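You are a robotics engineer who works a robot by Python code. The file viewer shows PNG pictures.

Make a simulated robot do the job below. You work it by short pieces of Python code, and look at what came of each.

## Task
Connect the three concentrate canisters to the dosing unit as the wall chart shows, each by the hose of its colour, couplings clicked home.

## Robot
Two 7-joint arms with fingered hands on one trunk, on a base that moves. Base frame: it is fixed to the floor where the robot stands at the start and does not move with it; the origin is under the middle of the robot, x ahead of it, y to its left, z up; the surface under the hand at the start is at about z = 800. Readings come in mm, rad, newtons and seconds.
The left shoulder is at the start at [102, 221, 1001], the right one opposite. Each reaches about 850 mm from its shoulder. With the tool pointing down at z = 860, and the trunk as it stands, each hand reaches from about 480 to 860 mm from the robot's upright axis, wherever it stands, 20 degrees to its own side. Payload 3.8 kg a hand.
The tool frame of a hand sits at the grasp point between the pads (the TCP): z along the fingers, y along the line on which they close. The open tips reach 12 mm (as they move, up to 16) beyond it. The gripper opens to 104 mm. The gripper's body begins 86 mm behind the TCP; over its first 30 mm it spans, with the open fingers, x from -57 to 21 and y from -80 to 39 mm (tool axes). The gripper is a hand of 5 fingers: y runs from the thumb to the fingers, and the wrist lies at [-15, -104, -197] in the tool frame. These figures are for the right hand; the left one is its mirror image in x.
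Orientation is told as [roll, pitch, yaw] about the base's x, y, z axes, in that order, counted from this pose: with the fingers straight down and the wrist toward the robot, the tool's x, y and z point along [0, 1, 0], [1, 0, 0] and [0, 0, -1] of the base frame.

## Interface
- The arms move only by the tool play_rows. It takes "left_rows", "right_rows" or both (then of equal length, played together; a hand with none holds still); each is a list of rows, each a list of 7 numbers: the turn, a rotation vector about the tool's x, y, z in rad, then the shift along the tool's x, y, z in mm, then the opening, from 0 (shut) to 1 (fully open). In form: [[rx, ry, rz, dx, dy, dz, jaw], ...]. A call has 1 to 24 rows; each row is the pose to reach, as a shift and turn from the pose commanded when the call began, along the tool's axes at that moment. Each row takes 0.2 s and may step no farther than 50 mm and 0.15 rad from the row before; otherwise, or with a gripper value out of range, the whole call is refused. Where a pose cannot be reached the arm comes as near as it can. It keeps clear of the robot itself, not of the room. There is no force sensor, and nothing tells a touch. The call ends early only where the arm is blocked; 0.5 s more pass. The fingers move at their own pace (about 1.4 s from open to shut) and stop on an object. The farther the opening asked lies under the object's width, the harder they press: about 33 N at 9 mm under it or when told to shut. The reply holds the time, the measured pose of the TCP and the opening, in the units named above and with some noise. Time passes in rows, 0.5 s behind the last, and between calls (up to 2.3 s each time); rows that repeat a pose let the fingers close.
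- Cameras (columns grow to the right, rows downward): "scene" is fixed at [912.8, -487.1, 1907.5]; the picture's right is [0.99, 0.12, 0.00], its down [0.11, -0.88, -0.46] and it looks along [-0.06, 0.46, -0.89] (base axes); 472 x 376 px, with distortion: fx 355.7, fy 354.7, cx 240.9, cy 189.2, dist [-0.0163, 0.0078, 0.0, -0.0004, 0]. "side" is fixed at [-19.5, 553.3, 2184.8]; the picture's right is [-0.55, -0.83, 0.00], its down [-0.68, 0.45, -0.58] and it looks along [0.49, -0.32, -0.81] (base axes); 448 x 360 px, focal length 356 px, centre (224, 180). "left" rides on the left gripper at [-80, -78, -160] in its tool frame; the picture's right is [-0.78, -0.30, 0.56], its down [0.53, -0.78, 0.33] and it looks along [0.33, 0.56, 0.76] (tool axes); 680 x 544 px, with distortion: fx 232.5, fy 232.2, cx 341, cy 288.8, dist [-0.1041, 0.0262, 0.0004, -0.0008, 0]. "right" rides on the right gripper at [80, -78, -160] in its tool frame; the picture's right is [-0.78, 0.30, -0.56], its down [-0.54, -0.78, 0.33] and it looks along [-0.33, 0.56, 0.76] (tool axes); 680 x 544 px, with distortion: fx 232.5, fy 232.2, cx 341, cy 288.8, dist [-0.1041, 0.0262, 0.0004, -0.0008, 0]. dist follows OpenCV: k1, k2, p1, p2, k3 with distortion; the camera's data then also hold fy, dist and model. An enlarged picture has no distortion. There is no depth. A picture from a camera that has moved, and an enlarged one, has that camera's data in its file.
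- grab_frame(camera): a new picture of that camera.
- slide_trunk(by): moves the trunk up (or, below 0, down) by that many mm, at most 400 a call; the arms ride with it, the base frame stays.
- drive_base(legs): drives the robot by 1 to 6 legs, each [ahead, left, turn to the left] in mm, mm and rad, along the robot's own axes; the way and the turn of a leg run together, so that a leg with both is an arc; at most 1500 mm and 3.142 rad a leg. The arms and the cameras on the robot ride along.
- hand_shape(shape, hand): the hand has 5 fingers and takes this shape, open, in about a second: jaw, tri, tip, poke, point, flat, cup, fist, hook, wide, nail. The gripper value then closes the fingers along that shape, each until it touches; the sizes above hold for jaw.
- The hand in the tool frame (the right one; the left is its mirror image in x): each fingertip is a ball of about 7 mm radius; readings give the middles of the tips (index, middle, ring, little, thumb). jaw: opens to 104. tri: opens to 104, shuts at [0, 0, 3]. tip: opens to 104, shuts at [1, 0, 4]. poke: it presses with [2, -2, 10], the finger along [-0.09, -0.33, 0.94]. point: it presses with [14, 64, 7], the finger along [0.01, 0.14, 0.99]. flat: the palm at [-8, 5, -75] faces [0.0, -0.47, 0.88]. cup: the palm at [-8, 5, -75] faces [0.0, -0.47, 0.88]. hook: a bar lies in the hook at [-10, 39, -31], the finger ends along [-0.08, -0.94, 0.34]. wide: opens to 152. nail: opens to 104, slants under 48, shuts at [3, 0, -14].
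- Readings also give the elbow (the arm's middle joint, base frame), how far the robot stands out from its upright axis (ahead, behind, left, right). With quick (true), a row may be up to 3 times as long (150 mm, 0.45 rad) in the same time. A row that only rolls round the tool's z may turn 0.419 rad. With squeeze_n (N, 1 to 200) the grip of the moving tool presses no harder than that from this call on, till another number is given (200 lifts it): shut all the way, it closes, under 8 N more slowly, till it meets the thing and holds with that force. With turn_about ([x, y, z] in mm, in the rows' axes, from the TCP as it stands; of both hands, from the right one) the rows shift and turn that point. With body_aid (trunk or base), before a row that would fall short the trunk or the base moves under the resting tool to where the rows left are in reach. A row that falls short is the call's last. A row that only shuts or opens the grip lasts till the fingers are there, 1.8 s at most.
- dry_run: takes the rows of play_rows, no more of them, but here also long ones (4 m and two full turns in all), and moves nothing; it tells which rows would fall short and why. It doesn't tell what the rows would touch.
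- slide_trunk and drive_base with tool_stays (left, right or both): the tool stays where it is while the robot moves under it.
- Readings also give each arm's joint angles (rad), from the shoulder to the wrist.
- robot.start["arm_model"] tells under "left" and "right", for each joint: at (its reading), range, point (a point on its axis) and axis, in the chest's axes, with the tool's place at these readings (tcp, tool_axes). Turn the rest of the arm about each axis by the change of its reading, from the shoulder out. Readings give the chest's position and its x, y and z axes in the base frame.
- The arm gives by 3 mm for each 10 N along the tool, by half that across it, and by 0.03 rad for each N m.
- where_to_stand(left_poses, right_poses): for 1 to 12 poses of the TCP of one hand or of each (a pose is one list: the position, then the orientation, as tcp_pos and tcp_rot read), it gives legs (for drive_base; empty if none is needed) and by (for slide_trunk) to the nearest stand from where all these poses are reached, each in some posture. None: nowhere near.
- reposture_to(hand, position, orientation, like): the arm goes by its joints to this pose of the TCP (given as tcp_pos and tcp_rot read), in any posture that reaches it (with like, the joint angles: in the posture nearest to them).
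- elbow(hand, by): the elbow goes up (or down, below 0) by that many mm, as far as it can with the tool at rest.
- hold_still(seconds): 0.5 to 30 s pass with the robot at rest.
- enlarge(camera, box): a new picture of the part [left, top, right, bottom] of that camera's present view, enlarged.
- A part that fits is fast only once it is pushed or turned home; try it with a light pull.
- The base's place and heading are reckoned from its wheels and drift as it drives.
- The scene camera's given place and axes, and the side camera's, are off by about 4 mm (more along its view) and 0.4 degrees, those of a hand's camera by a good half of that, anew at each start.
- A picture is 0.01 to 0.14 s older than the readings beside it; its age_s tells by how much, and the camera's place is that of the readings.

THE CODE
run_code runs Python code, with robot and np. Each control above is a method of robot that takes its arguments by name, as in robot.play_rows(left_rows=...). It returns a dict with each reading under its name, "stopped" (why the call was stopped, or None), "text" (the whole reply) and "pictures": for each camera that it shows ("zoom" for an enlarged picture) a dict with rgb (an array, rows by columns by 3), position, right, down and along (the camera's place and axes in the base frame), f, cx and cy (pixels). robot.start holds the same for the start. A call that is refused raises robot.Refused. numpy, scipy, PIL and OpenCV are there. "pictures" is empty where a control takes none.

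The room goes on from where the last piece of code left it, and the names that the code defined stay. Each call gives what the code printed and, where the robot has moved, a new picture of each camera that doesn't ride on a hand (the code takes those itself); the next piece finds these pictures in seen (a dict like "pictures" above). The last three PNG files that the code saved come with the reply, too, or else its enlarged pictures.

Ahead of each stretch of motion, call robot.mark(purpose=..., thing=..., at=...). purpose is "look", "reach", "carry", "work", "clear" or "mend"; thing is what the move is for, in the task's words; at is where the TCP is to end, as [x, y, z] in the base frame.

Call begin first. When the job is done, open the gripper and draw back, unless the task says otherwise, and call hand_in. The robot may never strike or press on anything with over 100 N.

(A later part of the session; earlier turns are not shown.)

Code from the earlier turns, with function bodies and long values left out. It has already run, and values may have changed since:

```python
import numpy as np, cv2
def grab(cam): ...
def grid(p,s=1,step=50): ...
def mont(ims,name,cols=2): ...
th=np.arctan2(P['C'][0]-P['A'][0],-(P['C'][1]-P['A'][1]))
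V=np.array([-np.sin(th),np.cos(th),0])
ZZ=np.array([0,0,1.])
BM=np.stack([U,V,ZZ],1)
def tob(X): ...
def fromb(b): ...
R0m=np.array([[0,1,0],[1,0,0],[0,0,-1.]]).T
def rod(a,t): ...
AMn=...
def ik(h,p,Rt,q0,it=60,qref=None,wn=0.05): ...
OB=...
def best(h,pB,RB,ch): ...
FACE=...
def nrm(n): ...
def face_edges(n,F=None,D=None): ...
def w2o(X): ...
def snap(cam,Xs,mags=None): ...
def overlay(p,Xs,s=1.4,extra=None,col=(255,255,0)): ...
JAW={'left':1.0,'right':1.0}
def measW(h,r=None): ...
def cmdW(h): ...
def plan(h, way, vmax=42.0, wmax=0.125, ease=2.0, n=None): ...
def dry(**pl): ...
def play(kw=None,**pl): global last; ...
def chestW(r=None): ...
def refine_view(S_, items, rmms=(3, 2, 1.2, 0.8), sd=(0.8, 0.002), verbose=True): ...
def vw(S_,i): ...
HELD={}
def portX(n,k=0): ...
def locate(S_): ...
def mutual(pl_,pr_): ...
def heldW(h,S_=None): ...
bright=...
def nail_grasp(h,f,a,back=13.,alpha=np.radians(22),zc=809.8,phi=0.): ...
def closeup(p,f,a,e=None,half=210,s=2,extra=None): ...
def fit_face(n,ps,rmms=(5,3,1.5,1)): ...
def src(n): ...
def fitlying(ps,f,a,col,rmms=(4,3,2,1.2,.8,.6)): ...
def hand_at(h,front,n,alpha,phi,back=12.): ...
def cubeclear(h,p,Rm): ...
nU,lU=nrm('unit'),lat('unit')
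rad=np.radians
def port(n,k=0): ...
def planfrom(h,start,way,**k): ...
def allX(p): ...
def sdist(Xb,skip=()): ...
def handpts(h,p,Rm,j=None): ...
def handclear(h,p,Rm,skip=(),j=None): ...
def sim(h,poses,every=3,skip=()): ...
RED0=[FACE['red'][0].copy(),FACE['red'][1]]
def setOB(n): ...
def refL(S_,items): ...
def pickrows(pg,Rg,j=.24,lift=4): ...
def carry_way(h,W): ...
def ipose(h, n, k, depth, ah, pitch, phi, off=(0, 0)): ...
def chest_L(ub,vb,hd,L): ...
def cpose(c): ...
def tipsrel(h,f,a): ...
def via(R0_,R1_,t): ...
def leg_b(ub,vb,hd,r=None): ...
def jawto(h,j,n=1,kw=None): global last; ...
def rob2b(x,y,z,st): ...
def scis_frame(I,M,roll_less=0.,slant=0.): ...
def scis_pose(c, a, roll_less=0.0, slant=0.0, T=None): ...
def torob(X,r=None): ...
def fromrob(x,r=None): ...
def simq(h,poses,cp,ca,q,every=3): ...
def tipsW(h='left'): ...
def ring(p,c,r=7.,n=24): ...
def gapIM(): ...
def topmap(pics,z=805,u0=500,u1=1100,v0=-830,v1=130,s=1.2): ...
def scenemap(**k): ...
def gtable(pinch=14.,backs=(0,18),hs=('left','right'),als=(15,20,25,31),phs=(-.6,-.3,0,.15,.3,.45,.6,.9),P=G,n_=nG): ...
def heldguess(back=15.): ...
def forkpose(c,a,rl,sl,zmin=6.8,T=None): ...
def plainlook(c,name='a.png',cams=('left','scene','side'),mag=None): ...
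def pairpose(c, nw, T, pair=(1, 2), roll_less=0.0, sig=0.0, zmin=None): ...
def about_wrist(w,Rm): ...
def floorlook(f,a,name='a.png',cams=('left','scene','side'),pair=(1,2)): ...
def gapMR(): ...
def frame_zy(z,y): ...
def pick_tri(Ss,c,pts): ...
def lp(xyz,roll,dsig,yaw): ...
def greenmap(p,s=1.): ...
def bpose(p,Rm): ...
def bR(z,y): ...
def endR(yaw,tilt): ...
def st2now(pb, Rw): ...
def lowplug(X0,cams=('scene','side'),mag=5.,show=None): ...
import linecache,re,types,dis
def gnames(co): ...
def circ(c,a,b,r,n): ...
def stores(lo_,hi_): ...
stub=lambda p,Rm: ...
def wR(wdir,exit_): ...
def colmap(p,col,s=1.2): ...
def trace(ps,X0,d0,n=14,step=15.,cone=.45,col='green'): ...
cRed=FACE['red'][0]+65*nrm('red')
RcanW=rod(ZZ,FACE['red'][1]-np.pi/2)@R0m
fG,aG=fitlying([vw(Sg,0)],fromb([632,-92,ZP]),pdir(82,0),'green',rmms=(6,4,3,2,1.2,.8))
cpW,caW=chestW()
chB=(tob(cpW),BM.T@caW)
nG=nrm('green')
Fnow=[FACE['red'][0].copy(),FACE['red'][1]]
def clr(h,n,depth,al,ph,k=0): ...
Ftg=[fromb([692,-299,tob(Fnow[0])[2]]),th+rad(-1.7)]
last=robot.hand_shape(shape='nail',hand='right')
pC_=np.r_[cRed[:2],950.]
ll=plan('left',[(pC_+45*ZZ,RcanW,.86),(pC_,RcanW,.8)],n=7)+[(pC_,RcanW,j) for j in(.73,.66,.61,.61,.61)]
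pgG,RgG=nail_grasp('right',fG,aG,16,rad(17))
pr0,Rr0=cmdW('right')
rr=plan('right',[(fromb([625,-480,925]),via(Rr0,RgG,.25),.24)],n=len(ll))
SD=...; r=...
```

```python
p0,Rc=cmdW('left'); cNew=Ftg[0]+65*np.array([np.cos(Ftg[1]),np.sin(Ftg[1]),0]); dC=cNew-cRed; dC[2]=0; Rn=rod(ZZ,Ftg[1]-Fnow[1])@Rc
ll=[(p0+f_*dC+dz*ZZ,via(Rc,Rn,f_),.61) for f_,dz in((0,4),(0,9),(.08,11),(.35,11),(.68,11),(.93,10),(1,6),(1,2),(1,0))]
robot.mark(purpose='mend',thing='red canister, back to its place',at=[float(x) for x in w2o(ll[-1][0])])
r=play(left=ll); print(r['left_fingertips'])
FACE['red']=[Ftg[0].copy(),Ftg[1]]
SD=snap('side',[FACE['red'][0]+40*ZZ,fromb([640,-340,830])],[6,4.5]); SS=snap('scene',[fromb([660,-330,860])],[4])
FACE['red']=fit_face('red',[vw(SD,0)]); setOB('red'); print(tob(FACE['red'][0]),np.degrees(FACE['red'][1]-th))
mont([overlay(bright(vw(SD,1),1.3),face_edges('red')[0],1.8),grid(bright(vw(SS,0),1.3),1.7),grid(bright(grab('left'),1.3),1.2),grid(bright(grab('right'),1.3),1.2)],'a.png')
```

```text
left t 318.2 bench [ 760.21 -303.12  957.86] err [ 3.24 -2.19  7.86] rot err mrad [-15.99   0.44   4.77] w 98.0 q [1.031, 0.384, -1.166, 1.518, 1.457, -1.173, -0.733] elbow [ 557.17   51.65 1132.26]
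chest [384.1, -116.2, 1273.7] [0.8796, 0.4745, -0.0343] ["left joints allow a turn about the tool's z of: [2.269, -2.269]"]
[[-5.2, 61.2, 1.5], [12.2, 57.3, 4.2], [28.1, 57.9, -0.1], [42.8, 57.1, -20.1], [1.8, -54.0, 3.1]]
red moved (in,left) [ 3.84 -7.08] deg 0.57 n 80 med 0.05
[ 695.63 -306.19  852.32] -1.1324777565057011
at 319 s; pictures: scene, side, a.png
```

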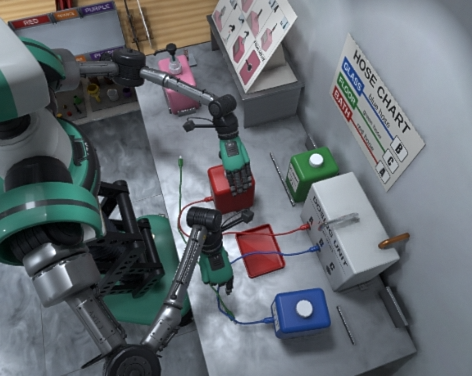

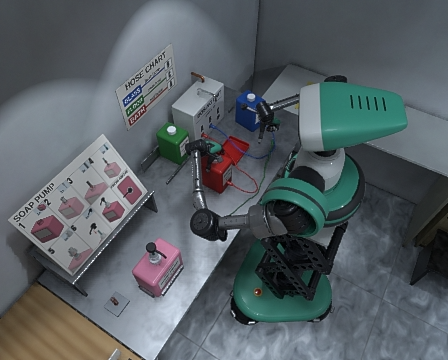

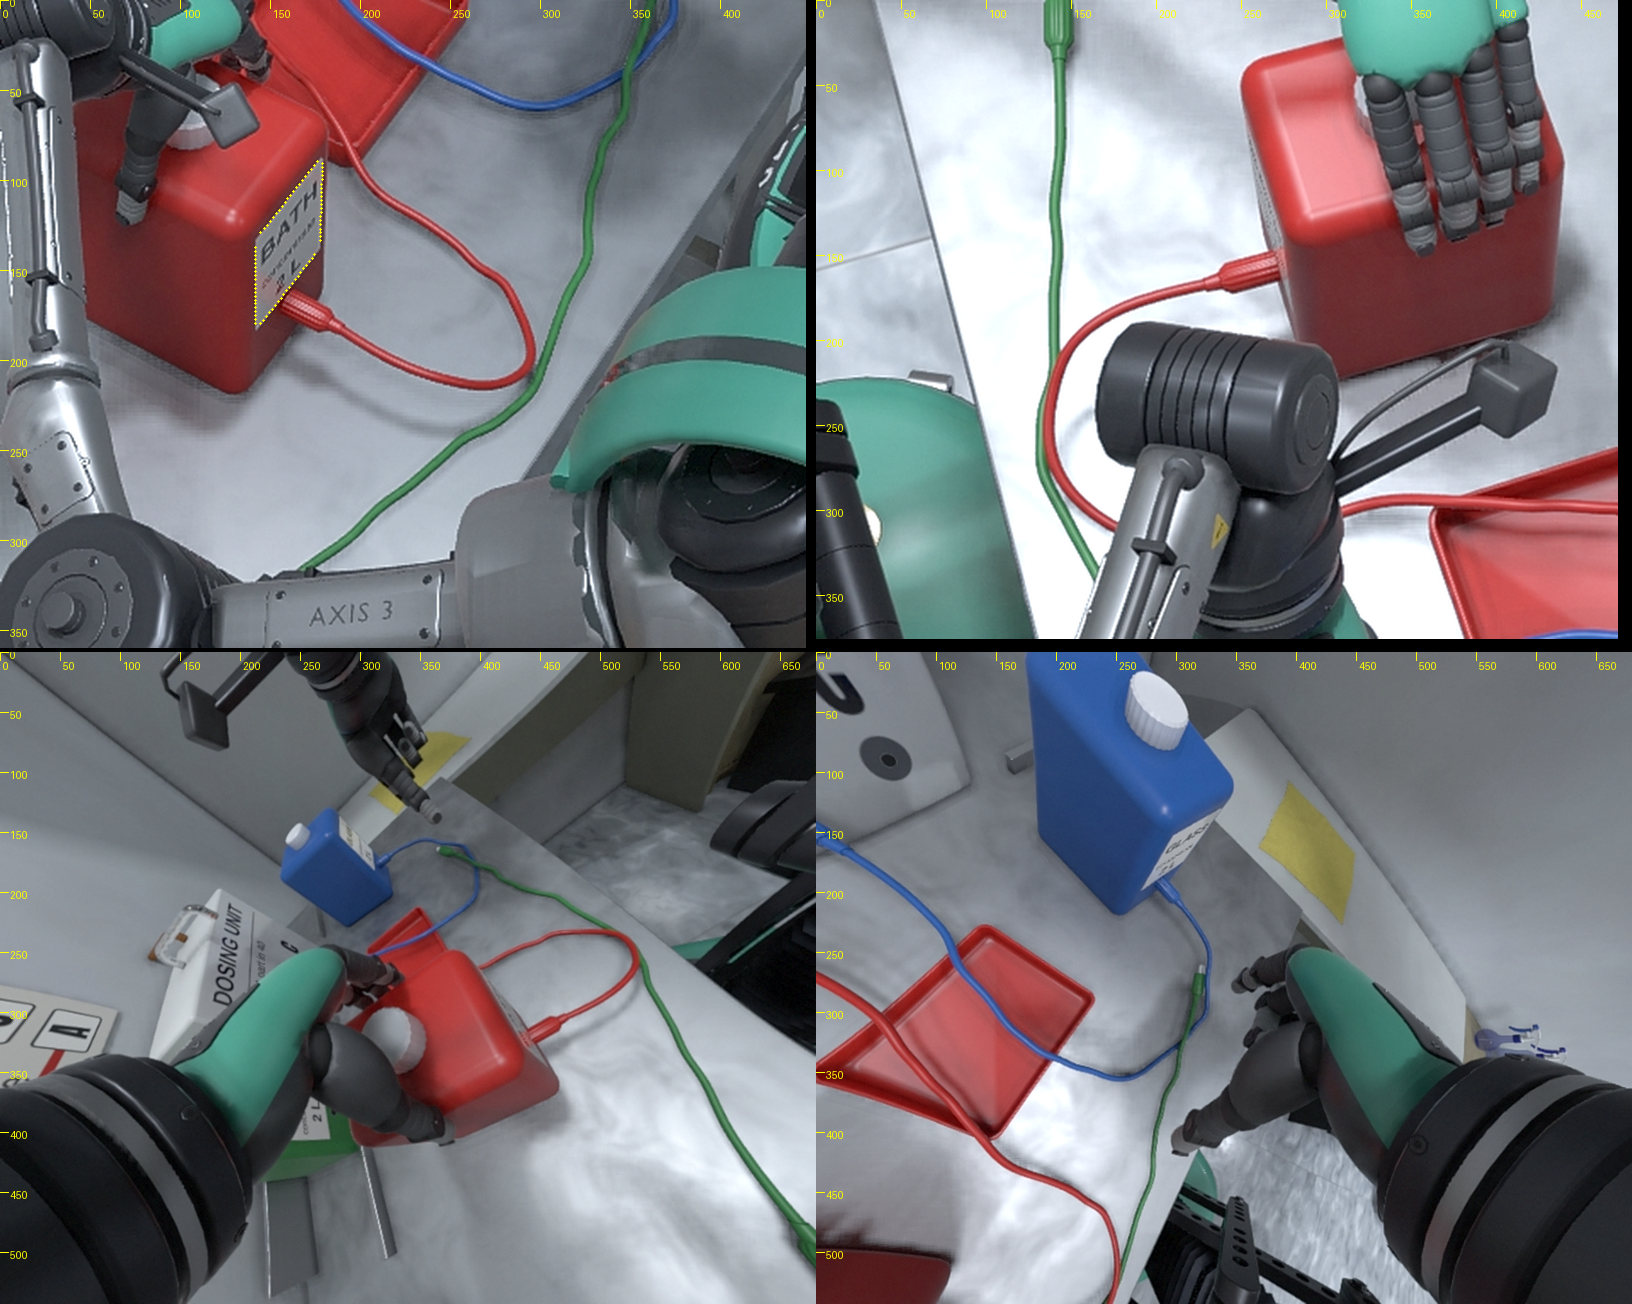

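```python
Sx={cam:snap(cam,[fromb([600,-360,820])],[mg]) for cam,mg in (('left',2.5),('side',5.),('scene',4))}; ps=[vw(Sx[k],0) for k in Sx]
XR=trace(ps,FACE['red'][0]-37*nrm('red'),-nrm('red'),n=15,col='red'); print(tob(XR).round().tolist())
Sg=snap('scene',[fromb([630,-105,810])]); Sg2=snap('side',[fromb([630,-105,810])]); fG,aG=fitlying([vw(Sg,0)],fG,aG,'green')
def camof(h,p,Rm): return p+Rm@np.array([80. if h=='right' else -80.,-78,-160])
def los(h,p,Rm,j,c,X):
    A_,r_=handpts(h,p,Rm,j); d=X-c; t=np.clip((A_-c)@d/(d@d),0.06,1); return (np.linalg.norm(A_-c-t[:,None]*d,axis=1)-r_).min()
G_=port('green'); pI,RI=hand_at('right',G_-18*nG,nG,rad(15),.45,back=16.)
for yw,pos in((20,[860,-130,950]),(30,[860,-130,950]),(30,[870,-140,920]),(40,[880,-140,920]),(15,[900,-150,930])):
    Rv=rod(ZZ,th+rad(yw)-np.pi/2)@R0m; pv=fromb(pos); c=camof('left',pv,Rv); b=best('left',tob(pv),BM.T@Rv,chB)
    print(yw,pos,'cam',tob(c).round(),'G in tool',((G_-c)@Rv).round(),'own hand %.0f'%los('left',pv,Rv,.86,c,G_-8*nG),'right hand %.0f'%los('right',pI,RI,0.,c,G_-12*nG),'clear',handclear('left',pv,Rv,j=1.),round(b[0],2),round(b[2][0]),b[2][1],b[3][3].round())
```

```text
[[659.0, -305.0, 852.0], [644.0, -304.0, 851.0], [629.0, -304.0, 850.0], [614.0, -305.0, 848.0], [600.0, -309.0, 846.0], [587.0, -316.0, 843.0], [579.0, -326.0, 835.0], [572.0, -337.0, 827.0], [568.0, -350.0, 820.0], [569.0, -363.0, 813.0], [573.0, -376.0, 807.0], [582.0, -388.0, 805.0], [593.0, -398.0, 805.0], [604.0, -408.0, 806.0], [618.0, -414.0, 805.0], [632.0, -416.0, 805.0]]
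plug fit n [71] med 0.01 sd [0.24 0.32 0.31 0.77 0.36]
    green front [ 631.54 -100.91  810.35] yaw 76.6
20 [860, -130, 950] cam [ 758.  -84. 1110.] G in tool [ 97. 313. 258.] own hand 16 right hand -2 clear (27, 'shelf', 18) 0.3 7 shelf [ 541.  113. 1159.]
30 [860, -130, 950] cam [ 752. -102. 1110.] G in tool [ 56. 312. 258.] own hand 16 right hand -1 clear (33, 'shelf', 18) 0.84 21 shelf [ 561.  124. 1275.]
30 [870, -140, 920] cam [ 762. -112. 1080.] G in tool [ 52. 298. 228.] own hand 14 right hand -3 clear (36, 'shelf', 18) 0.7 17 shelf [ 543.  112. 1162.]
40 [880, -140, 920] cam [ 769. -132. 1080.] G in tool [  7. 284. 228.] own hand 13 right hand -1 clear (37, 'shelf', 18) 0.93 23 shelf [ 553.  118. 1197.]
15 [900, -150, 930] cam [ 803.  -95. 1090.] G in tool [ 84. 281. 238.] own hand 14 right hand 1 clear (39, 'shelf', 18) -0.98 -24 shelf [ 574.   51. 1155.]
at 323 s; pictures: 1320_zoom.png, 1322_zoom.png, 1324_zoom.png
```

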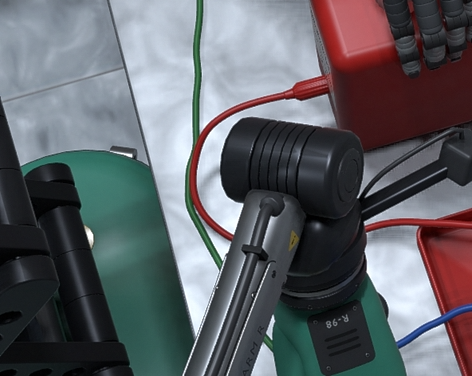

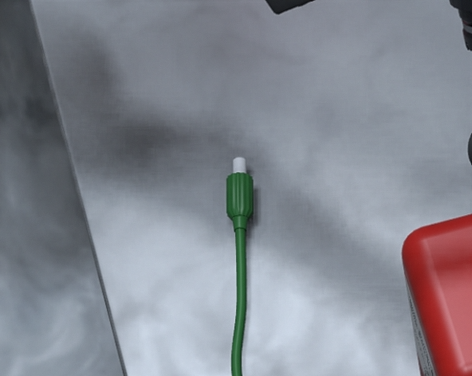

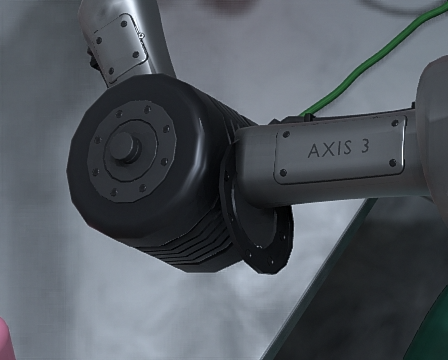

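```python
res=[]
pI,RI=hand_at('right',G_-18*nG,nG,rad(19),.45,back=16.); pF,RF=hand_at('right',G_,nG,rad(22),.45,back=16.)
for yw in(20,35,50):
  for roll in(0,20,40):
    for u_ in(860,900,940,980):
      for v_ in(-130,-160,-190):
        for z_ in(880,920,960):
            Rv=rod(ZZ,th+rad(yw)-np.pi/2)@rod(np.array([0,1.,0]),-rad(roll))@R0m; pv=fromb([u_,v_,z_]); c=camof('left',pv,Rv)
            hc=handclear('left',pv,Rv,j=.86)[0]
            if hc<22: continue
            d=(G_-c)@Rv; 
            if d@np.array([.33,.56,.76])/np.linalg.norm(d)<np.cos(rad(42)): continue
            o=los('left',pv,Rv,.86,c,G_-8*nG)
            if o<8: continue
            v1=los('right',pI,RI,0.,c,G_-14*nG); v2=los('right',pF,RF,0.,c,G_-1*nG+5*ZZ+5*V); dd=tob(c-G_)
            res.append((min(v1,v2),yw,roll,u_,v_,z_,round(v1,1),round(v2,1),round(np.degrees(np.arctan2(dd[1],-dd[0]))),round(np.degrees(np.arctan2(dd[2],np.hypot(*dd[:2])))),hc,pv,Rv))
res.sort(key=lambda r:-r[0]); k=0; print(len(res))
for r_ in res[:140]:
    wr=tob(r_[-2]+r_[-1]@np.array([15.,-104,-197]))
    if sdist(wr)[0][0]<58: continue
    b=best('left',tob(r_[-2]),BM.T@r_[-1],chB)
    if b is not None and b[0]>.6:
        print(r_[1:11],round(b[0],2),round(b[2][0]),b[2][1],b[3][3].round(),b[3][5].round(),'mut',mutual((r_[-2],r_[-1],.86),(pI,RI,0.))[0]); k+=1
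    if k>11: break
```

```text
189
(50, 0, 980, -190, 960, np.float64(4.9), np.float64(1.7), 59, 58, 62) 0.78 37 shelf [ 616.  -17. 1271.] [ 910. -111. 1157.] mut 107
(35, 0, 940, -190, 920, np.float64(2.6), np.float64(0.9), 54, 47, 52) 1.04 26 shelf [ 574.  -13. 1122.] [ 892.  -96. 1117.] mut 87
(50, 20, 860, -190, 920, np.float64(0.9), np.float64(1.0), 36, 32, 67) 2.89 79 soap [ 454.   84. 1045.] [ 743.  -72. 1070.] mut 83
(20, 0, 900, -190, 960, np.float64(1.1), np.float64(-0.0), 52, 46, 67) 0.72 18 shelf [ 581.   53. 1172.] [ 878.  -87. 1157.] mut 72
(35, 40, 860, -130, 880, np.float64(0.8), np.float64(-0.2), 50, 14, 31) 0.88 22 soap [ 429.   53. 1018.] [754.  48. 964.] mut 138
(50, 0, 900, -130, 960, np.float64(0.6), np.float64(-0.3), 51, 45, 27) 0.61 15 shelf [ 577.   95. 1308.] [ 830.  -51. 1157.] mut 148
(50, 0, 860, -190, 880, np.float64(-0.4), np.float64(-0.3), 35, 37, 58) 3.08 87 shelf [ 558.  100. 1176.] [ 790. -111. 1077.] mut 73
(35, 40, 860, -160, 880, np.float64(-0.3), np.float64(-0.4), 47, 15, 38) 2.08 52 soap [ 428.   31. 1009.] [754.  18. 964.] mut 108
(50, 20, 860, -160, 960, np.float64(-0.5), np.float64(-0.4), 40, 36, 70) 2.63 79 shelf [ 443.   70. 1032.] [ 743.  -42. 1110.] mut 115
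(50, 40, 860, -190, 960, np.float64(-0.6), np.float64(0.2), 36, 28, 81) 2.63 97 soap [ 403.   66. 1014.] [ 711.  -46. 1044.] mut 93
(35, 0, 940, -190, 960, np.float64(1.2), np.float64(-0.7), 54, 51, 53) 1.04 26 shelf [ 572.  -30. 1117.] [ 892.  -96. 1157.] mut 93
(20, 40, 860, -160, 880, np.float64(2.1), np.float64(-0.8), 54, 15, 24) 1.13 28 shelf [ 484.   45. 1045.] [803.  39. 964.] mut 106
at 323 s; pictures: none, as the robot has not moved
```

```python
def armspheres(h,poses,q=None):
    cp,ca=chestW(); q=np.array(last[h+'_joint angles']) if q is None else q; out=[]; lo,hi=AMn[h]['rng'].T
    for p,Rm,j in poses:
        q,e,ps=ik(h,ca.T@(p-cp),ca.T@Rm,q,it=25); pw=ps@ca.T+cp; X=[];rr_=[]
        for a,b,r in [(pw[1],pw[3],45),(pw[3],pw[4],50),(pw[4],pw[5],32),(pw[5],pw[6],40)]:
            for t in np.linspace(0,1,7): X.append(a+(b-a)*t); rr_.append(r)
        A_,ra=handpts(h,p,Rm,j); out.append((np.vstack([X,A_,[camof(h,p,Rm)]]),np.r_[rr_,ra,25],q,e,np.minimum(q-lo,hi-q).min()))
    return out
def armgap(a,b):
    d=np.linalg.norm(a[0][:,None]-b[0][None],axis=2)-a[1][:,None]-b[1][None]; return round(d.min())
pl0,Rl0=cmdW('left'); pl0=measW('left')[0]
pgG,RgG=nail_grasp('right',fG,aG,16,rad(22)); pr0,Rr0=cmdW('right')
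rr=plan('right',[(fromb([622,-400,890]),via(Rr0,RgG,.45),.24),(fromb([612,-230,855]),via(Rr0,RgG,.9),.24),(pgG+30*ZZ-15*aG,RgG,.24),(pgG+17*ZZ,RgG,.24)],n=18)
HELD['right']=(np.array([17.0,-1.3,-8.6]),np.array([.94,0,.34])/np.hypot(.94,.34))
W1=[([625,-108,860],75,0,0.),([610,-118,935],71,0,0.),([608,-135,1020],68,0,.05)]
W2=[([700,-215,1055],58,3,.2),([815,-300,1050],42,4,.35),([905,-350,985],18,4,.45),([925,-348,900],3,3,.45)]
pk=pickrows(pgG,RgG,lift=3); c1=planfrom('right',pk[-1],carry_way('right',W1),vmax=30,ease=2)
c2=planfrom('right',c1[-1],carry_way('right',W2)+[ipose('right','green',0,-12,17,-2,.45)],vmax=32,ease=2)
print(len(c1),len(c2)); AR=armspheres('right',rr+pk+c1+c2); print('right e',max(a[3] for a in AR),'lim',[round(a[4],2) for a in AR[::3]])
JL=JAW['right']; sim('right',(rr+pk+c1+c2),5,('bench',))
for yw,roll,pos in((35,0,[940,-190,920]),(40,0,[880,-140,920]),(35,40,[860,-130,880]),(35,25,[850,-100,920]),(30,10,[840,-60,960]),(30,0,[820,-20,1000])):
    Rv=rod(ZZ,th+rad(yw)-np.pi/2)@rod(np.array([0,1.,0]),-rad(roll))@R0m; pv=fromb(pos)
    ll=planfrom('left',(pl0,Rl0,.86),[(pl0+70*ZZ,Rl0,.86),(fromb([790,-220,1045]),via(Rl0,Rv,.4),.7),(pv,Rv,.5)],n=16)
    AL=armspheres('left',ll); print(pos,'elb',tob(AL[-1][0][6]).round(),'wr',tob(AL[-1][0][20]).round(),[armgap(AL[-1],a) for a in AR[12::3]])
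```

```text
9 19
right e 0.0023579200632564846 lim [np.float64(0.06), np.float64(0.08), np.float64(0.12), np.float64(0.2), np.float64(0.35), np.float64(0.51), np.float64(0.57), np.float64(0.57), np.float64(0.57), np.float64(0.43), np.float64(0.15), np.float64(0.01), np.float64(0.0), np.float64(0.0), np.float64(0.04), np.float64(0.12), np.float64(0.21), np.float64(0.17)]
0 [ 648. -563.  947.] j0.97 e0.0 q [ 0.48  1.25 -0.78  2.32  0.88 -1.95  2.46] lim0.06 elb [ 439. -757. 1180.] arm 191 red hand (115, 'blue', 3)
5 [ 625. -430.  898.] j0.38 e0.0 q [ 0.47  0.95 -1.12  2.41  0.35 -1.9   2.36] lim0.10 elb [ 461. -707. 1104.] arm 129 red hand (93, 'red', 16)
10 [ 614. -292.  868.] j0.24 e0.0 q [ 0.54  0.65 -1.44  2.27 -0.03 -1.73  2.18] lim0.24 elb [ 488. -637. 1055.] arm 131 red hand (32, 'red', 3)
15 [ 623. -140.  831.] j0.24 e0.0 q [ 0.61  0.26 -1.58  1.85 -0.15 -1.5   2.06] lim0.51 elb [ 514. -527. 1029.] arm 128 bench hand (76, 'red', 15)
20 [ 629. -113.  796.] j0.24 e0.0 q [ 0.59  0.17 -1.6   1.66 -0.18 -1.4   2.09] lim0.57 elb [ 510. -500. 1024.] arm 92 bench hand (89, 'red', 15)
25 [ 629. -113.  820.] j0.00 e0.0 q [ 0.61  0.17 -1.58  1.73 -0.16 -1.46  2.06] lim0.55 elb [ 515. -502. 1027.] arm 116 bench hand (89, 'red', 15)
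30 [ 607. -131.  925.] j0.00 e0.0 q [ 0.65  0.14 -1.5   2.02 -0.1  -1.86  1.99] lim0.15 elb [ 525. -492. 1034.] arm 144 red hand (102, 'red', 14)
35 [ 609. -152. 1009.] j0.00 e0.0 q [ 0.29 -0.04 -1.14  2.19 -0.43 -2.01  1.5 ] lim0.00 elb [ 437. -447.  994.] arm 167 bench hand (114, 'red', 9)
40 [ 715. -243. 1040.] j0.00 e0.0 q [ 0.27 -0.11 -0.61  2.21 -0.3  -1.99  1.29] lim0.01 elb [ 442. -437.  998.] arm 163 red hand (57, 'redcap', 2)
45 [ 839. -326. 1023.] j0.00 e0.0 q [ 0.45 -0.15 -0.22  1.88 -0.24 -1.89  1.37] lim0.12 elb [ 494. -432. 1021.] arm 113 red hand (59, 'red', 0)
50 [ 910. -345.  901.] j0.00 e0.0 q [ 0.51 -0.22 -0.11  1.38 -0.41 -1.57  1.85] lim0.18 elb [ 504. -413. 1033.] arm 44 red hand (13, 'red', 17)
51 [ 914. -343.  871.] j0.00 e0.0 q [ 0.54 -0.23 -0.09  1.25 -0.43 -1.52  1.92] lim0.17 elb [ 511. -410. 1038.] arm 22 red hand (6, 'red', 18)
52 [ 916. -341.  848.] j0.00 e0.0 q [ 0.58 -0.24 -0.08  1.12 -0.43 -1.5   1.95] lim0.17 elb [ 522. -410. 1046.] arm 11 red hand (7, 'red', 18)
53 [ 916. -340.  840.] j0.00 e0.0 q [ 0.6  -0.24 -0.07  1.08 -0.42 -1.49  1.96] lim0.17 elb [ 526. -409. 1049.] arm 8 red hand (9, 'red', 18)
[940, -190, 920] elb [ 584.   15. 1153.] wr [ 892.  -96. 1117.] [160, 113, 119, 127, 113, 88, 42, 35, 65, 99, 98, 106, 107, 94]
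[880, -140, 920] elb [ 533.  103. 1135.] wr [ 824.  -50. 1117.] [176, 147, 142, 148, 138, 120, 104, 103, 91, 93, 104, 148, 137, 125]
[860, -130, 880] elb [ 438.   94. 1044.] wr [754.  48. 964.] [175, 106, 94, 99, 90, 84, 89, 118, 134, 175, 188, 189, 176, 154]
[850, -100, 920] elb [ 448.  150. 1097.] wr [ 760.   54. 1055.] [169, 121, 114, 117, 112, 110, 113, 115, 125, 155, 184, 187, 188, 175]
[840, -60, 960] elb [ 471.  167. 1142.] wr [ 784.   66. 1136.] [204, 164, 164, 170, 161, 147, 144, 142, 159, 180, 195, 203, 216, 196]
[820, -20, 1000] elb [ 470.  184. 1174.] wr [ 781.   78. 1197.] [231, 197, 202, 208, 197, 177, 154, 142, 145, 168, 210, 229, 254, 222]
at 323 s; pictures: none, as the robot has not moved
```

```python
RvL=rod(ZZ,th+rad(35)-np.pi/2)@rod(np.array([0,1.,0]),-rad(40))@R0m; pvL=fromb([858,-135,885])
pl0=measW('left')[0]; pl0=pl0+fromb([-2,1,0])-fromb([0,0,0]); Rl0=cmdW('left')[1]
ll=[(pl0,Rl0,.61),(pl0,Rl0,.84)]
ll+=planfrom('left',ll[-1],[(pl0+62*ZZ,Rl0,.84),(fromb([785,-225,1040]),via(Rl0,RvL,.3),.75),(fromb([835,-150,975]),via(Rl0,RvL,.75),.6),(pvL,RvL,.5)],n=19)
pr0,Rr0=cmdW('right')
rr=[(pr0,Rr0,1.)]*2+plan('right',[(fromb([625,-410,920]),via(Rr0,RgG,.45),.3),(fromb([612,-250,897]),via(Rr0,RgG,.85),.24),(pgG+42*ZZ-22*aG,RgG,.24),(pgG+17*ZZ,RgG,.24)],n=19)
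AL=armspheres('left',ll); AR=armspheres('right',rr); print([armgap(a,b) for a,b in zip(AL,AR)])
sim('left',ll,3); 
XRall=trace(ps,FACE['red'][0]-37*nrm('red'),-nrm('red'),n=20,col='red'); XRall=np.vstack([FACE['red'][0]-d*nrm('red') for d in(5,15,25)]+[XRall])
print('to red hose',[round((np.linalg.norm(a[0][:,None]-XRall[None],axis=2)-a[1][:,None]).min()-5) for a in AR])
r=dry(left=ll,right=rr)
ok='every row' in r['text'] and min(armgap(a,b) for a,b in zip(AL,AR))>40 and min((np.linalg.norm(a[0][:,None]-XRall[None],axis=2)-a[1][:,None]).min() for a in AR)>20 and min(handclear('left',p,Rm,('red','redcap') if i<8 else (),j)[0] for i,(p,Rm,j) in enumerate(ll))>10
print(ok,[handclear('left',p,Rm,(),j)[0] for p,Rm,j in ll])
if ok:
    robot.mark(purpose='reach',thing='left coupling of the green hose (right hand); the left hand lets go of the red canister',at=[float(x) for x in w2o(pgG)])
    r=play(left=ll,right=rr); print(r['right_fingertips'])
    SR=snap('right',[fG-5*aG,FACE['red'][0]+55*ZZ,FACE['green'][0]+55*ZZ],[6,3,5]); SD=snap('side',[FACE['red'][0]+40*ZZ],[6]); SL=snap('left',[G_,FACE['green'][0]+55*ZZ],[6,3])
    FACE['red']=fit_face('red',[vw(SD,0)]); setOB('red'); LY={'greenL':(fG,aG)}
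    mont([overlay(bright(vw(S_,i),1.3),allX(vw(S_,i)),s) for S_,i,s in((SR,0,.95),(SR,1,.95),(SR,-1,.95),(SD,0,1.4),(SL,1,.95),(SL,-1,.95))],'a.png',3)
```

```text
[169, 169, 160, 135, 103, 80, 82, 97, 115, 135, 152, 155, 151, 148, 144, 133, 124, 116, 108, 92, 88]
0 [ 758. -302.  958.] j0.61 e0.0 q [ 1.04  0.38 -1.17  1.53  1.45 -1.19 -0.72] lim0.79 elb [ 561.   50. 1131.] arm 93 redcap hand (-24, 'red', 0)
1 [ 758. -302.  958.] j0.84 e0.0 q [ 1.04  0.38 -1.17  1.53  1.45 -1.19 -0.72] lim0.79 elb [ 561.   50. 1131.] arm 93 redcap hand (-16, 'redcap', 6)
2 [ 758. -302.  964.] j0.84 e0.0 q [ 1.05  0.39 -1.17  1.53  1.46 -1.19 -0.72] lim0.79 elb [ 562.   51. 1134.] arm 98 redcap hand (-11, 'red', 0)
3 [ 758. -302.  981.] j0.84 e0.0 q [ 1.07  0.39 -1.16  1.55  1.47 -1.22 -0.69] lim0.79 elb [ 565.   52. 1140.] arm 111 pump hand (2, 'red', 0)
6 [ 763. -286. 1030.] j0.81 e0.0 q [ 1.09  0.47 -1.08  1.65  1.51 -1.22 -0.62] lim0.79 elb [ 560.   75. 1151.] arm 104 pump hand (34, 'redcap', 0)
9 [ 786. -223. 1040.] j0.75 e0.0 q [ 0.98  0.67 -0.94  1.72  1.6  -1.1  -0.71] lim0.79 elb [ 521.  125. 1143.] arm 85 pump hand (54, 'redcap', 0)
12 [ 811. -179. 1018.] j0.67 e0.0 q [ 0.81  0.77 -0.84  1.69  1.71 -0.93 -0.86] lim0.82 elb [ 483.  148. 1126.] arm 57 pump hand (70, 'red', 0)
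15 [ 836. -150.  974.] j0.60 e0.0 q [ 0.62  0.76 -0.73  1.58  1.86 -0.77 -1.1 ] lim0.93 elb [ 455.  146. 1098.] arm 49 pump hand (57, 'shelf', 18)
18 [ 854. -136.  908.] j0.52 e0.0 q [ 0.46  0.62 -0.6   1.37  2.03 -0.71 -1.44] lim0.83 elb [ 438.  113. 1057.] arm 17 soap hand (39, 'shelf', 17)
20 [ 858. -135.  885.] j0.50 e0.0 q [ 0.42  0.55 -0.56  1.28  2.08 -0.72 -1.56] lim0.78 elb [ 436.   97. 1045.] arm 11 soap hand (36, 'shelf', 17)
to red hose [162, 162, 159, 149, 138, 128, 119, 110, 109, 97, 82, 70, 58, 54, 57, 59, 64, 77, 88, 97, 101]
dry: [21, 21] every row is in reach
left fingertips at the last pose, as now bent (base frame): [[874.0, 214.0, 922.0], [882.0, 229.0, 918.0], [889.0, 245.0, 920.0], [885.0, 264.0, 937.0], [802.0, 264.0, 847.0]]
right fingertips at the last pose, as now bent (base frame): [[676.0, 179.0, 812.0], [620.0, 141.0, 854.0], [621.0, 123.0, 855.0], [623.0, 109.0, 857.0], [560.0, 156.0, 813.0]]
True [-24, -16, -11, 2, 22, 32, 34, 40, 45, 54, 63, 70, 70, 70, 62, 57, 50, 43, 39, 36, 36]
left t 330.6 bench [ 859.   -134.62  884.56] err [ 1.    0.38 -0.44] rot err mrad [-0.02  3.73  1.66] w 77.0 q [0.422, 0.539, -0.548, 1.281, 2.058, -0.726, -1.546] elbow [ 436.04   93.79 1042.36]
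right t 330.6 bench [ 630.42 -112.41  813.76] err [1.29 0.74 1.06] rot err mrad [-0.95  0.23 -3.49] w 24.6 q [0.62, 0.173, -1.597, 1.717, -0.152, -1.443, 2.073] elbow [ 516.1  -503.74 1028.36]
chest [384.5, -116.2, 1274.1] [0.8796, 0.4745, -0.0347] ["left joints allow a turn about the tool's z of: [2.094, -0.524]", "right joints allow a turn about the tool's z of: [1.047, -6.283]"]
[[3.5, 19.8, -14.5], [-9.3, -4.3, -47.8], [-24.2, -6.7, -54.4], [-37.0, -7.8, -62.2], [2.3, -21.4, -15.5]]
red moved (in,left) [-0.03  0.03] deg 0.00 n 80 med 0.04
at 331 s; pictures: scene, side, a.png
```

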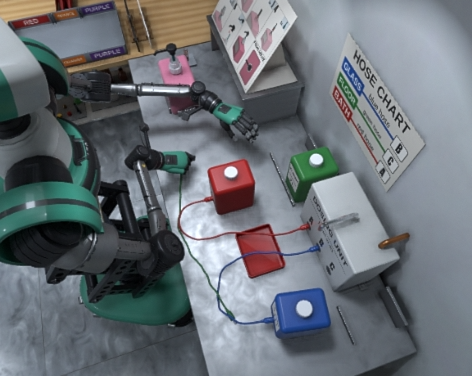

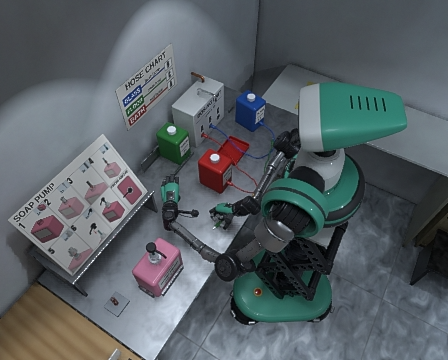

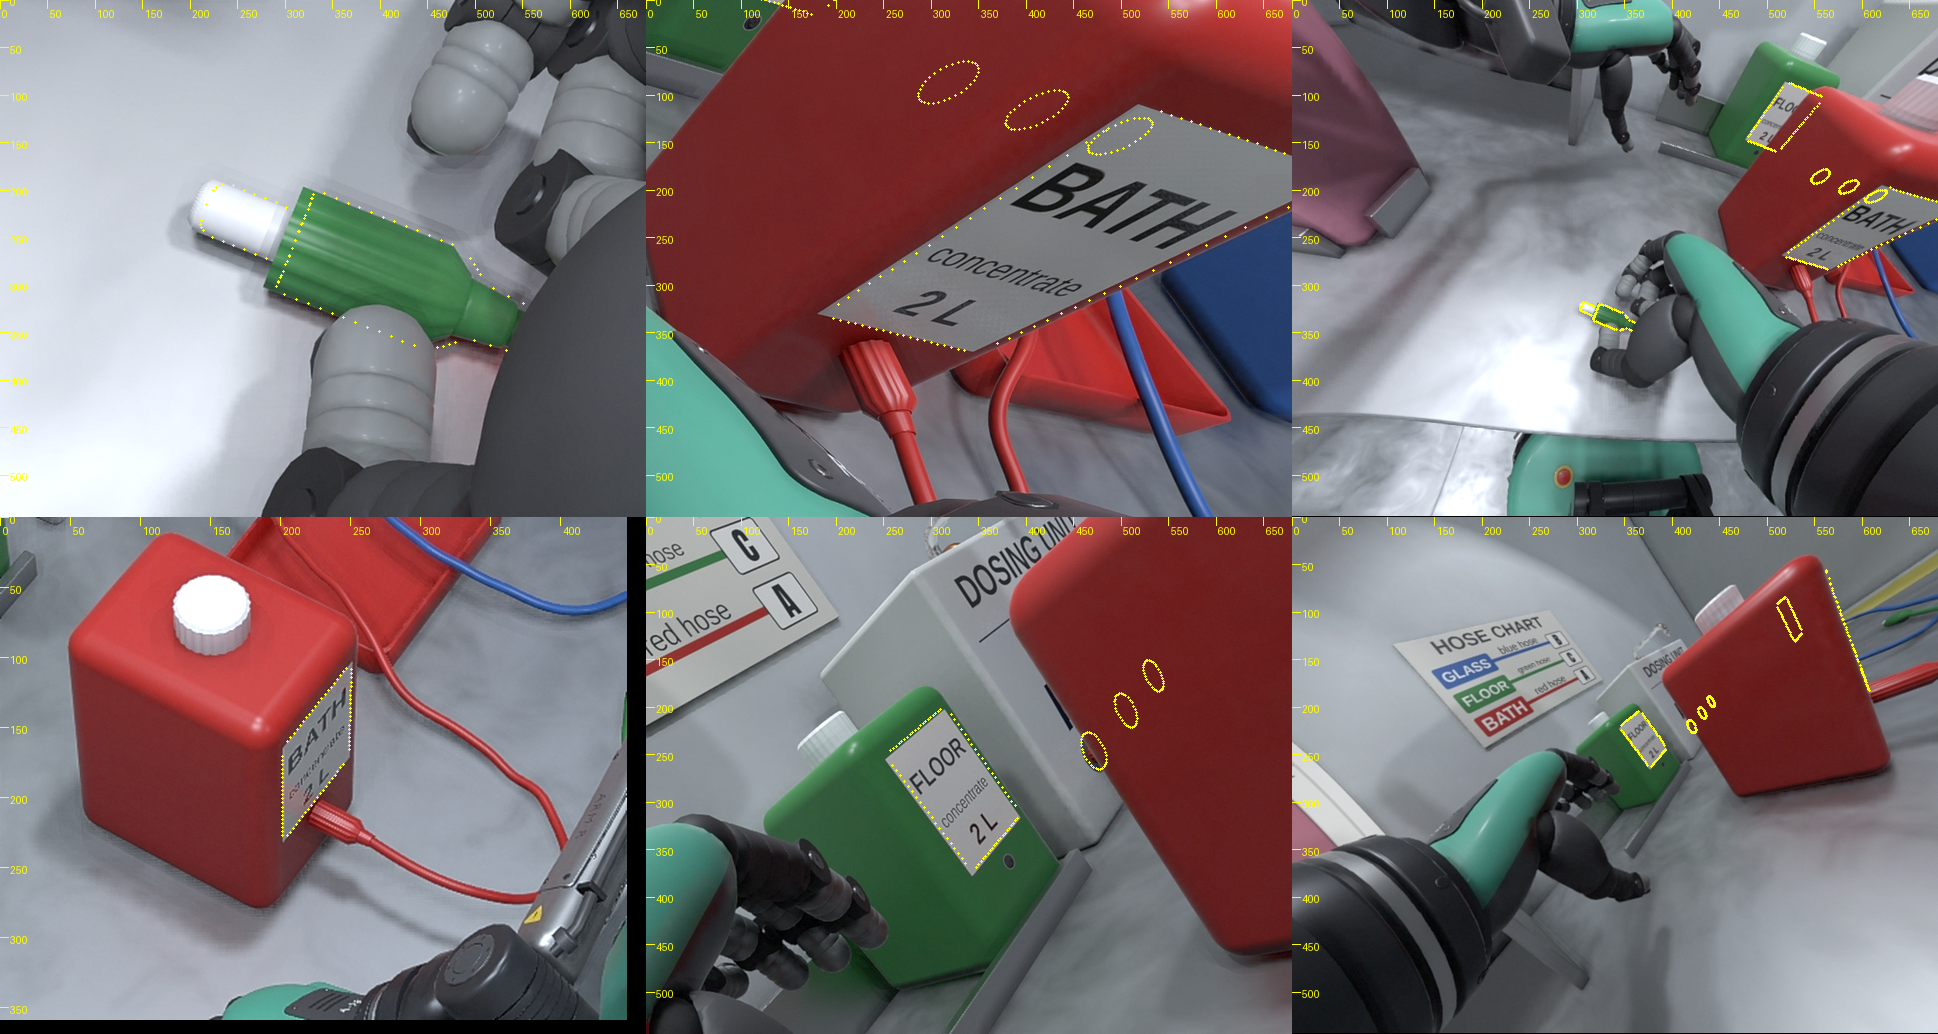

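```python
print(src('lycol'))
refL(SR,[(0,'greenL'),(1,'red')]); locate(SR); tipsrel('right',fG,aG)
refine_view(SL,[(1,'green')],rmms=(5,3,2,1.2,.8),sd=(1.5,.003)); LFIX=SL['pose']
pgG,RgG=nail_grasp('right',fG,aG,16,rad(22)); pgG=pgG-.6*ZZ
W1=[([626,-108,862],75,2,0.),([610,-112,935],71,8,0.),([606,-120,1025],68,14,.0)]
W2=[([700,-205,1062],58,15,.15),([815,-292,1055],42,12,.3),([915,-345,990],18,4,.45),([930,-347,905],3,-2,.45)]
pk=pickrows(pgG,RgG,lift=3); c1=planfrom('right',pk[-1],carry_way('right',W1),vmax=28,ease=2)
c2=planfrom('right',c1[-1],carry_way('right',W2)+[ipose('right','green',0,-12,16,-3,.45)],vmax=32,ease=2)
print(len(c1),len(c2)); sim('right',pk[-1:]+c1+c2,3,('bench',)); AL=armspheres('left',[(*measW('left'),.5)]); print([armgap(AL[0],a) for a in armspheres('right',pk+c1+c2)[::3]])
r=dry(right=pk[2:3]+c1[::2]+c1[-1:]+c2[1::2]+c2[-1:]+[ipose('right','green',0,24,22,0,.45)])
Ssoap=snap('side',[fromb([705,185,900])],[5]); Ssoap2=snap('scene',[fromb([705,185,900])],[5])
mont([overlay(bright(vw(SR,0),1.3),allX(vw(SR,0)),1.1),overlay(bright(vw(SL,0),1.5),np.vstack([face_edges('green')[0],portX('green')]),1.1),grid(bright(vw(Ssoap,0),1.3),1.6),grid(bright(vw(Ssoap2,0),1.3),1.55)],'a.png')
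```

```text
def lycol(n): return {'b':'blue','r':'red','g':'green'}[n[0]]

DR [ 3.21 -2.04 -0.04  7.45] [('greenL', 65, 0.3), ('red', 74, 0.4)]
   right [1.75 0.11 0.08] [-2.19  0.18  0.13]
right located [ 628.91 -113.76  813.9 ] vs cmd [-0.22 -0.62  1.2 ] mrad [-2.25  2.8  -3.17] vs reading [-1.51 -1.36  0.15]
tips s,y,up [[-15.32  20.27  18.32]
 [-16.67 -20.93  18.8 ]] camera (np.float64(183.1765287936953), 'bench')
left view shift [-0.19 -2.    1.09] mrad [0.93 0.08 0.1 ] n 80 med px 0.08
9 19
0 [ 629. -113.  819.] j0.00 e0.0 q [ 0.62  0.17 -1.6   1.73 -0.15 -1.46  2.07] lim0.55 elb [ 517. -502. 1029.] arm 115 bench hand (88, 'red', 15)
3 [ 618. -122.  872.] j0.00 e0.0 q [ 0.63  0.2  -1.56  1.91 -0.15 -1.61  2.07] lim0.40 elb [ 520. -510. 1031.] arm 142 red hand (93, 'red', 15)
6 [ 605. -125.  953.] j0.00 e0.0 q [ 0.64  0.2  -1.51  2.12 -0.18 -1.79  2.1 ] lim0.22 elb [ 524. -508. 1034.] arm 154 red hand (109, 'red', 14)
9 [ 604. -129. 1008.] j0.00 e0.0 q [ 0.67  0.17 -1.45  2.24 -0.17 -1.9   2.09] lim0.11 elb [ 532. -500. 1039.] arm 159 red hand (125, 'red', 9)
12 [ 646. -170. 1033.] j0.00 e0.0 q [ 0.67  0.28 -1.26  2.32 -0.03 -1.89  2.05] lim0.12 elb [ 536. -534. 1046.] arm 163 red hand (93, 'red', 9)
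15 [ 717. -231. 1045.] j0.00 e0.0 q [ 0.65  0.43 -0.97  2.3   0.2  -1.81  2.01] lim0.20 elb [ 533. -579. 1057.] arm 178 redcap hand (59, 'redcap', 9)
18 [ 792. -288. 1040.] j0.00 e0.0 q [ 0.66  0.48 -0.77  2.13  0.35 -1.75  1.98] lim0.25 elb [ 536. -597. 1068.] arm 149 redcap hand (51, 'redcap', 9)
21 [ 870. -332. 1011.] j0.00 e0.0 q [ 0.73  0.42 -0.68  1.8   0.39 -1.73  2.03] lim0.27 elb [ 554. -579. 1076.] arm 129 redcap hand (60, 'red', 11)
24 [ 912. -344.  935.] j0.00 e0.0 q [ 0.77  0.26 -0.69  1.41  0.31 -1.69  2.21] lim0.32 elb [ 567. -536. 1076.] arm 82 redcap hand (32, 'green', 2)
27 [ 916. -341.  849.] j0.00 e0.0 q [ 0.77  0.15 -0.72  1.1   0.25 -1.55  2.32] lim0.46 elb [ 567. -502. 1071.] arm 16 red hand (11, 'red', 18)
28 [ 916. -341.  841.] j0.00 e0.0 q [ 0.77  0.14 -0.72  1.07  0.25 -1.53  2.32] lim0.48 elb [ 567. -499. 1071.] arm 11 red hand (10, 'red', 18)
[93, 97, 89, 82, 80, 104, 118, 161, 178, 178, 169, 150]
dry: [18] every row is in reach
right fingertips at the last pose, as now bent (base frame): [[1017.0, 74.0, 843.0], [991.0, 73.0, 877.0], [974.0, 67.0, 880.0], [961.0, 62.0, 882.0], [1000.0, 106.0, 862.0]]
at 331 s; pictures: scene, side, a.png
```

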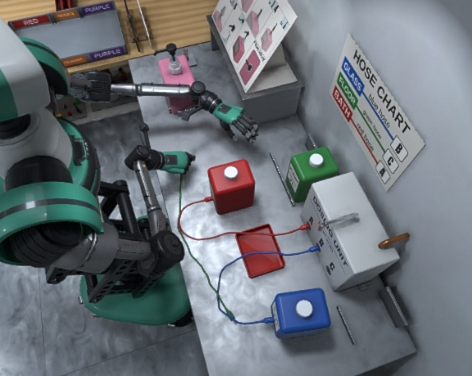

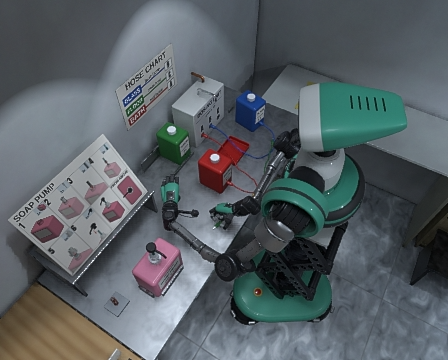

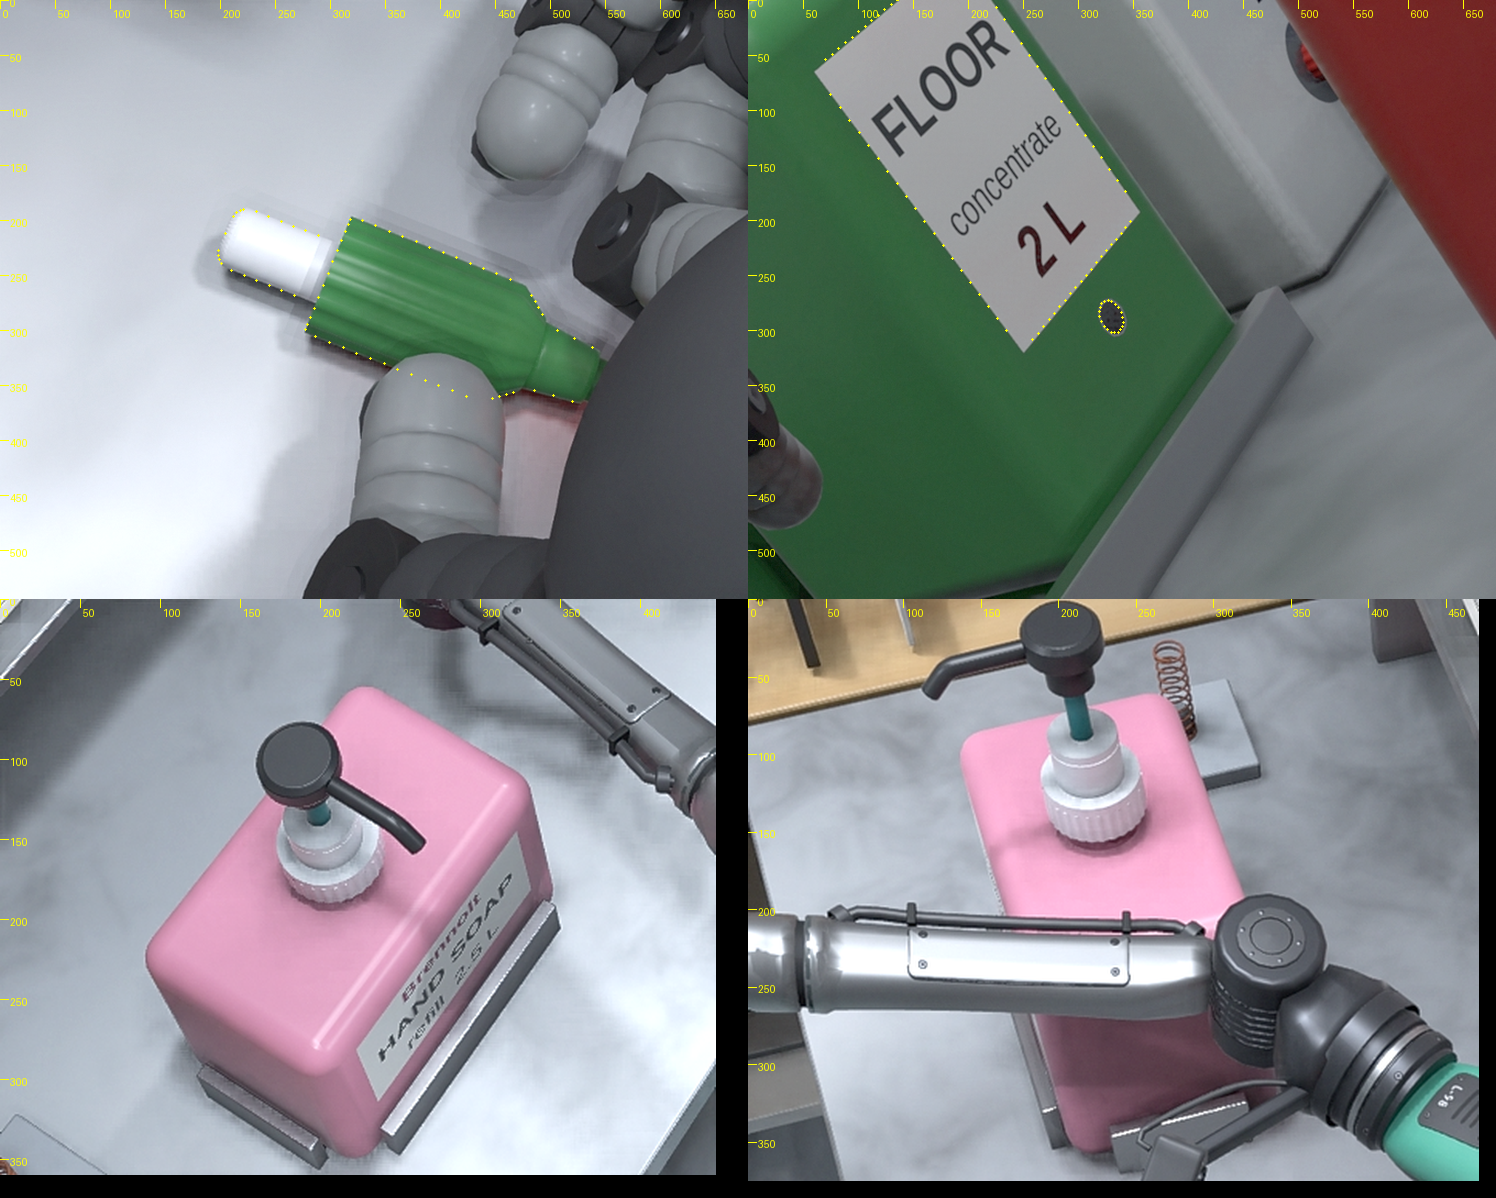

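```python
robot.mark(purpose='reach',thing='left coupling of the green hose',at=[float(a_) for a_ in w2o(pgG)])
r=play(dict(squeeze_n=5),right=pk); print(r['right_fingertips'],r['right_gripper_width'])
if 6<r['right_gripper_width']<14:
    robot.mark(purpose='carry',thing='green hose coupling to the green canister',at=[float(a_) for a_ in w2o(c2[-1][0])])
    r=play(right=c1); print(r['right_fingertips'],r['right_gripper_width'])
f,a=heldW('right'); SH=snap('right',[f-5*a],[6]); SS=snap('scene',[f-10*a,fromb([610,-330,880])],[6,2.6]); SD=snap('side',[fromb([610,-330,880])],[3.5])
mont([closeup(vw(SH,0),f,a,None,250,1),grid(bright(vw(SS,1),1.3),1.6),grid(bright(vw(SD,0),1.3),1.6),grid(bright(SH['full'],1.3),1.1)],'a.png')
```

```text
right t 333.4 bench [ 631.38 -114.16  817.66] err [ 2.25 -1.02 -1.44] rot err mrad [1.23 0.74 1.51] w 11.1 q [0.627, 0.178, -1.595, 1.731, -0.147, -1.447, 2.07] elbow [ 519.79 -505.53 1028.66]
chest [384.4, -116.2, 1274.6] [0.8796, 0.4745, -0.0345] ["right joints allow a turn about the tool's z of: [1.047, -6.283]"]
[[2.7, 11.9, -13.0], [-8.6, -4.8, -53.5], [-26.0, -7.4, -62.0], [-36.8, -7.0, -66.9], [3.1, -15.0, -15.3]] 11.1
right t 335.5 bench [ 605.13 -130.99 1004.06] err [ 1.42 -1.87 -4.33] rot err mrad [-3.36 -1.88  1.27] w 10.7 q [0.679, 0.183, -1.461, 2.236, -0.164, -1.888, 2.098] elbow [ 534.41 -502.64 1042.66]
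chest [384.5, -116.1, 1274.2] [0.8796, 0.4744, -0.0348] ["right hand out of reach, approached as far as the arm can: row 9 (row 9: the arm would meet the robot's body; short by 4.0 mm and 0.0 rad)", "right joints allow a turn about the tool's z of: [0.524, -6.283]"]
[[2.7, 11.9, -13.0], [-8.3, -2.3, -57.3], [-24.9, -4.8, -64.1], [-37.2, -5.6, -69.2], [3.1, -15.0, -15.3]] 10.7
at 336 s; pictures: scene, side, a.png
```

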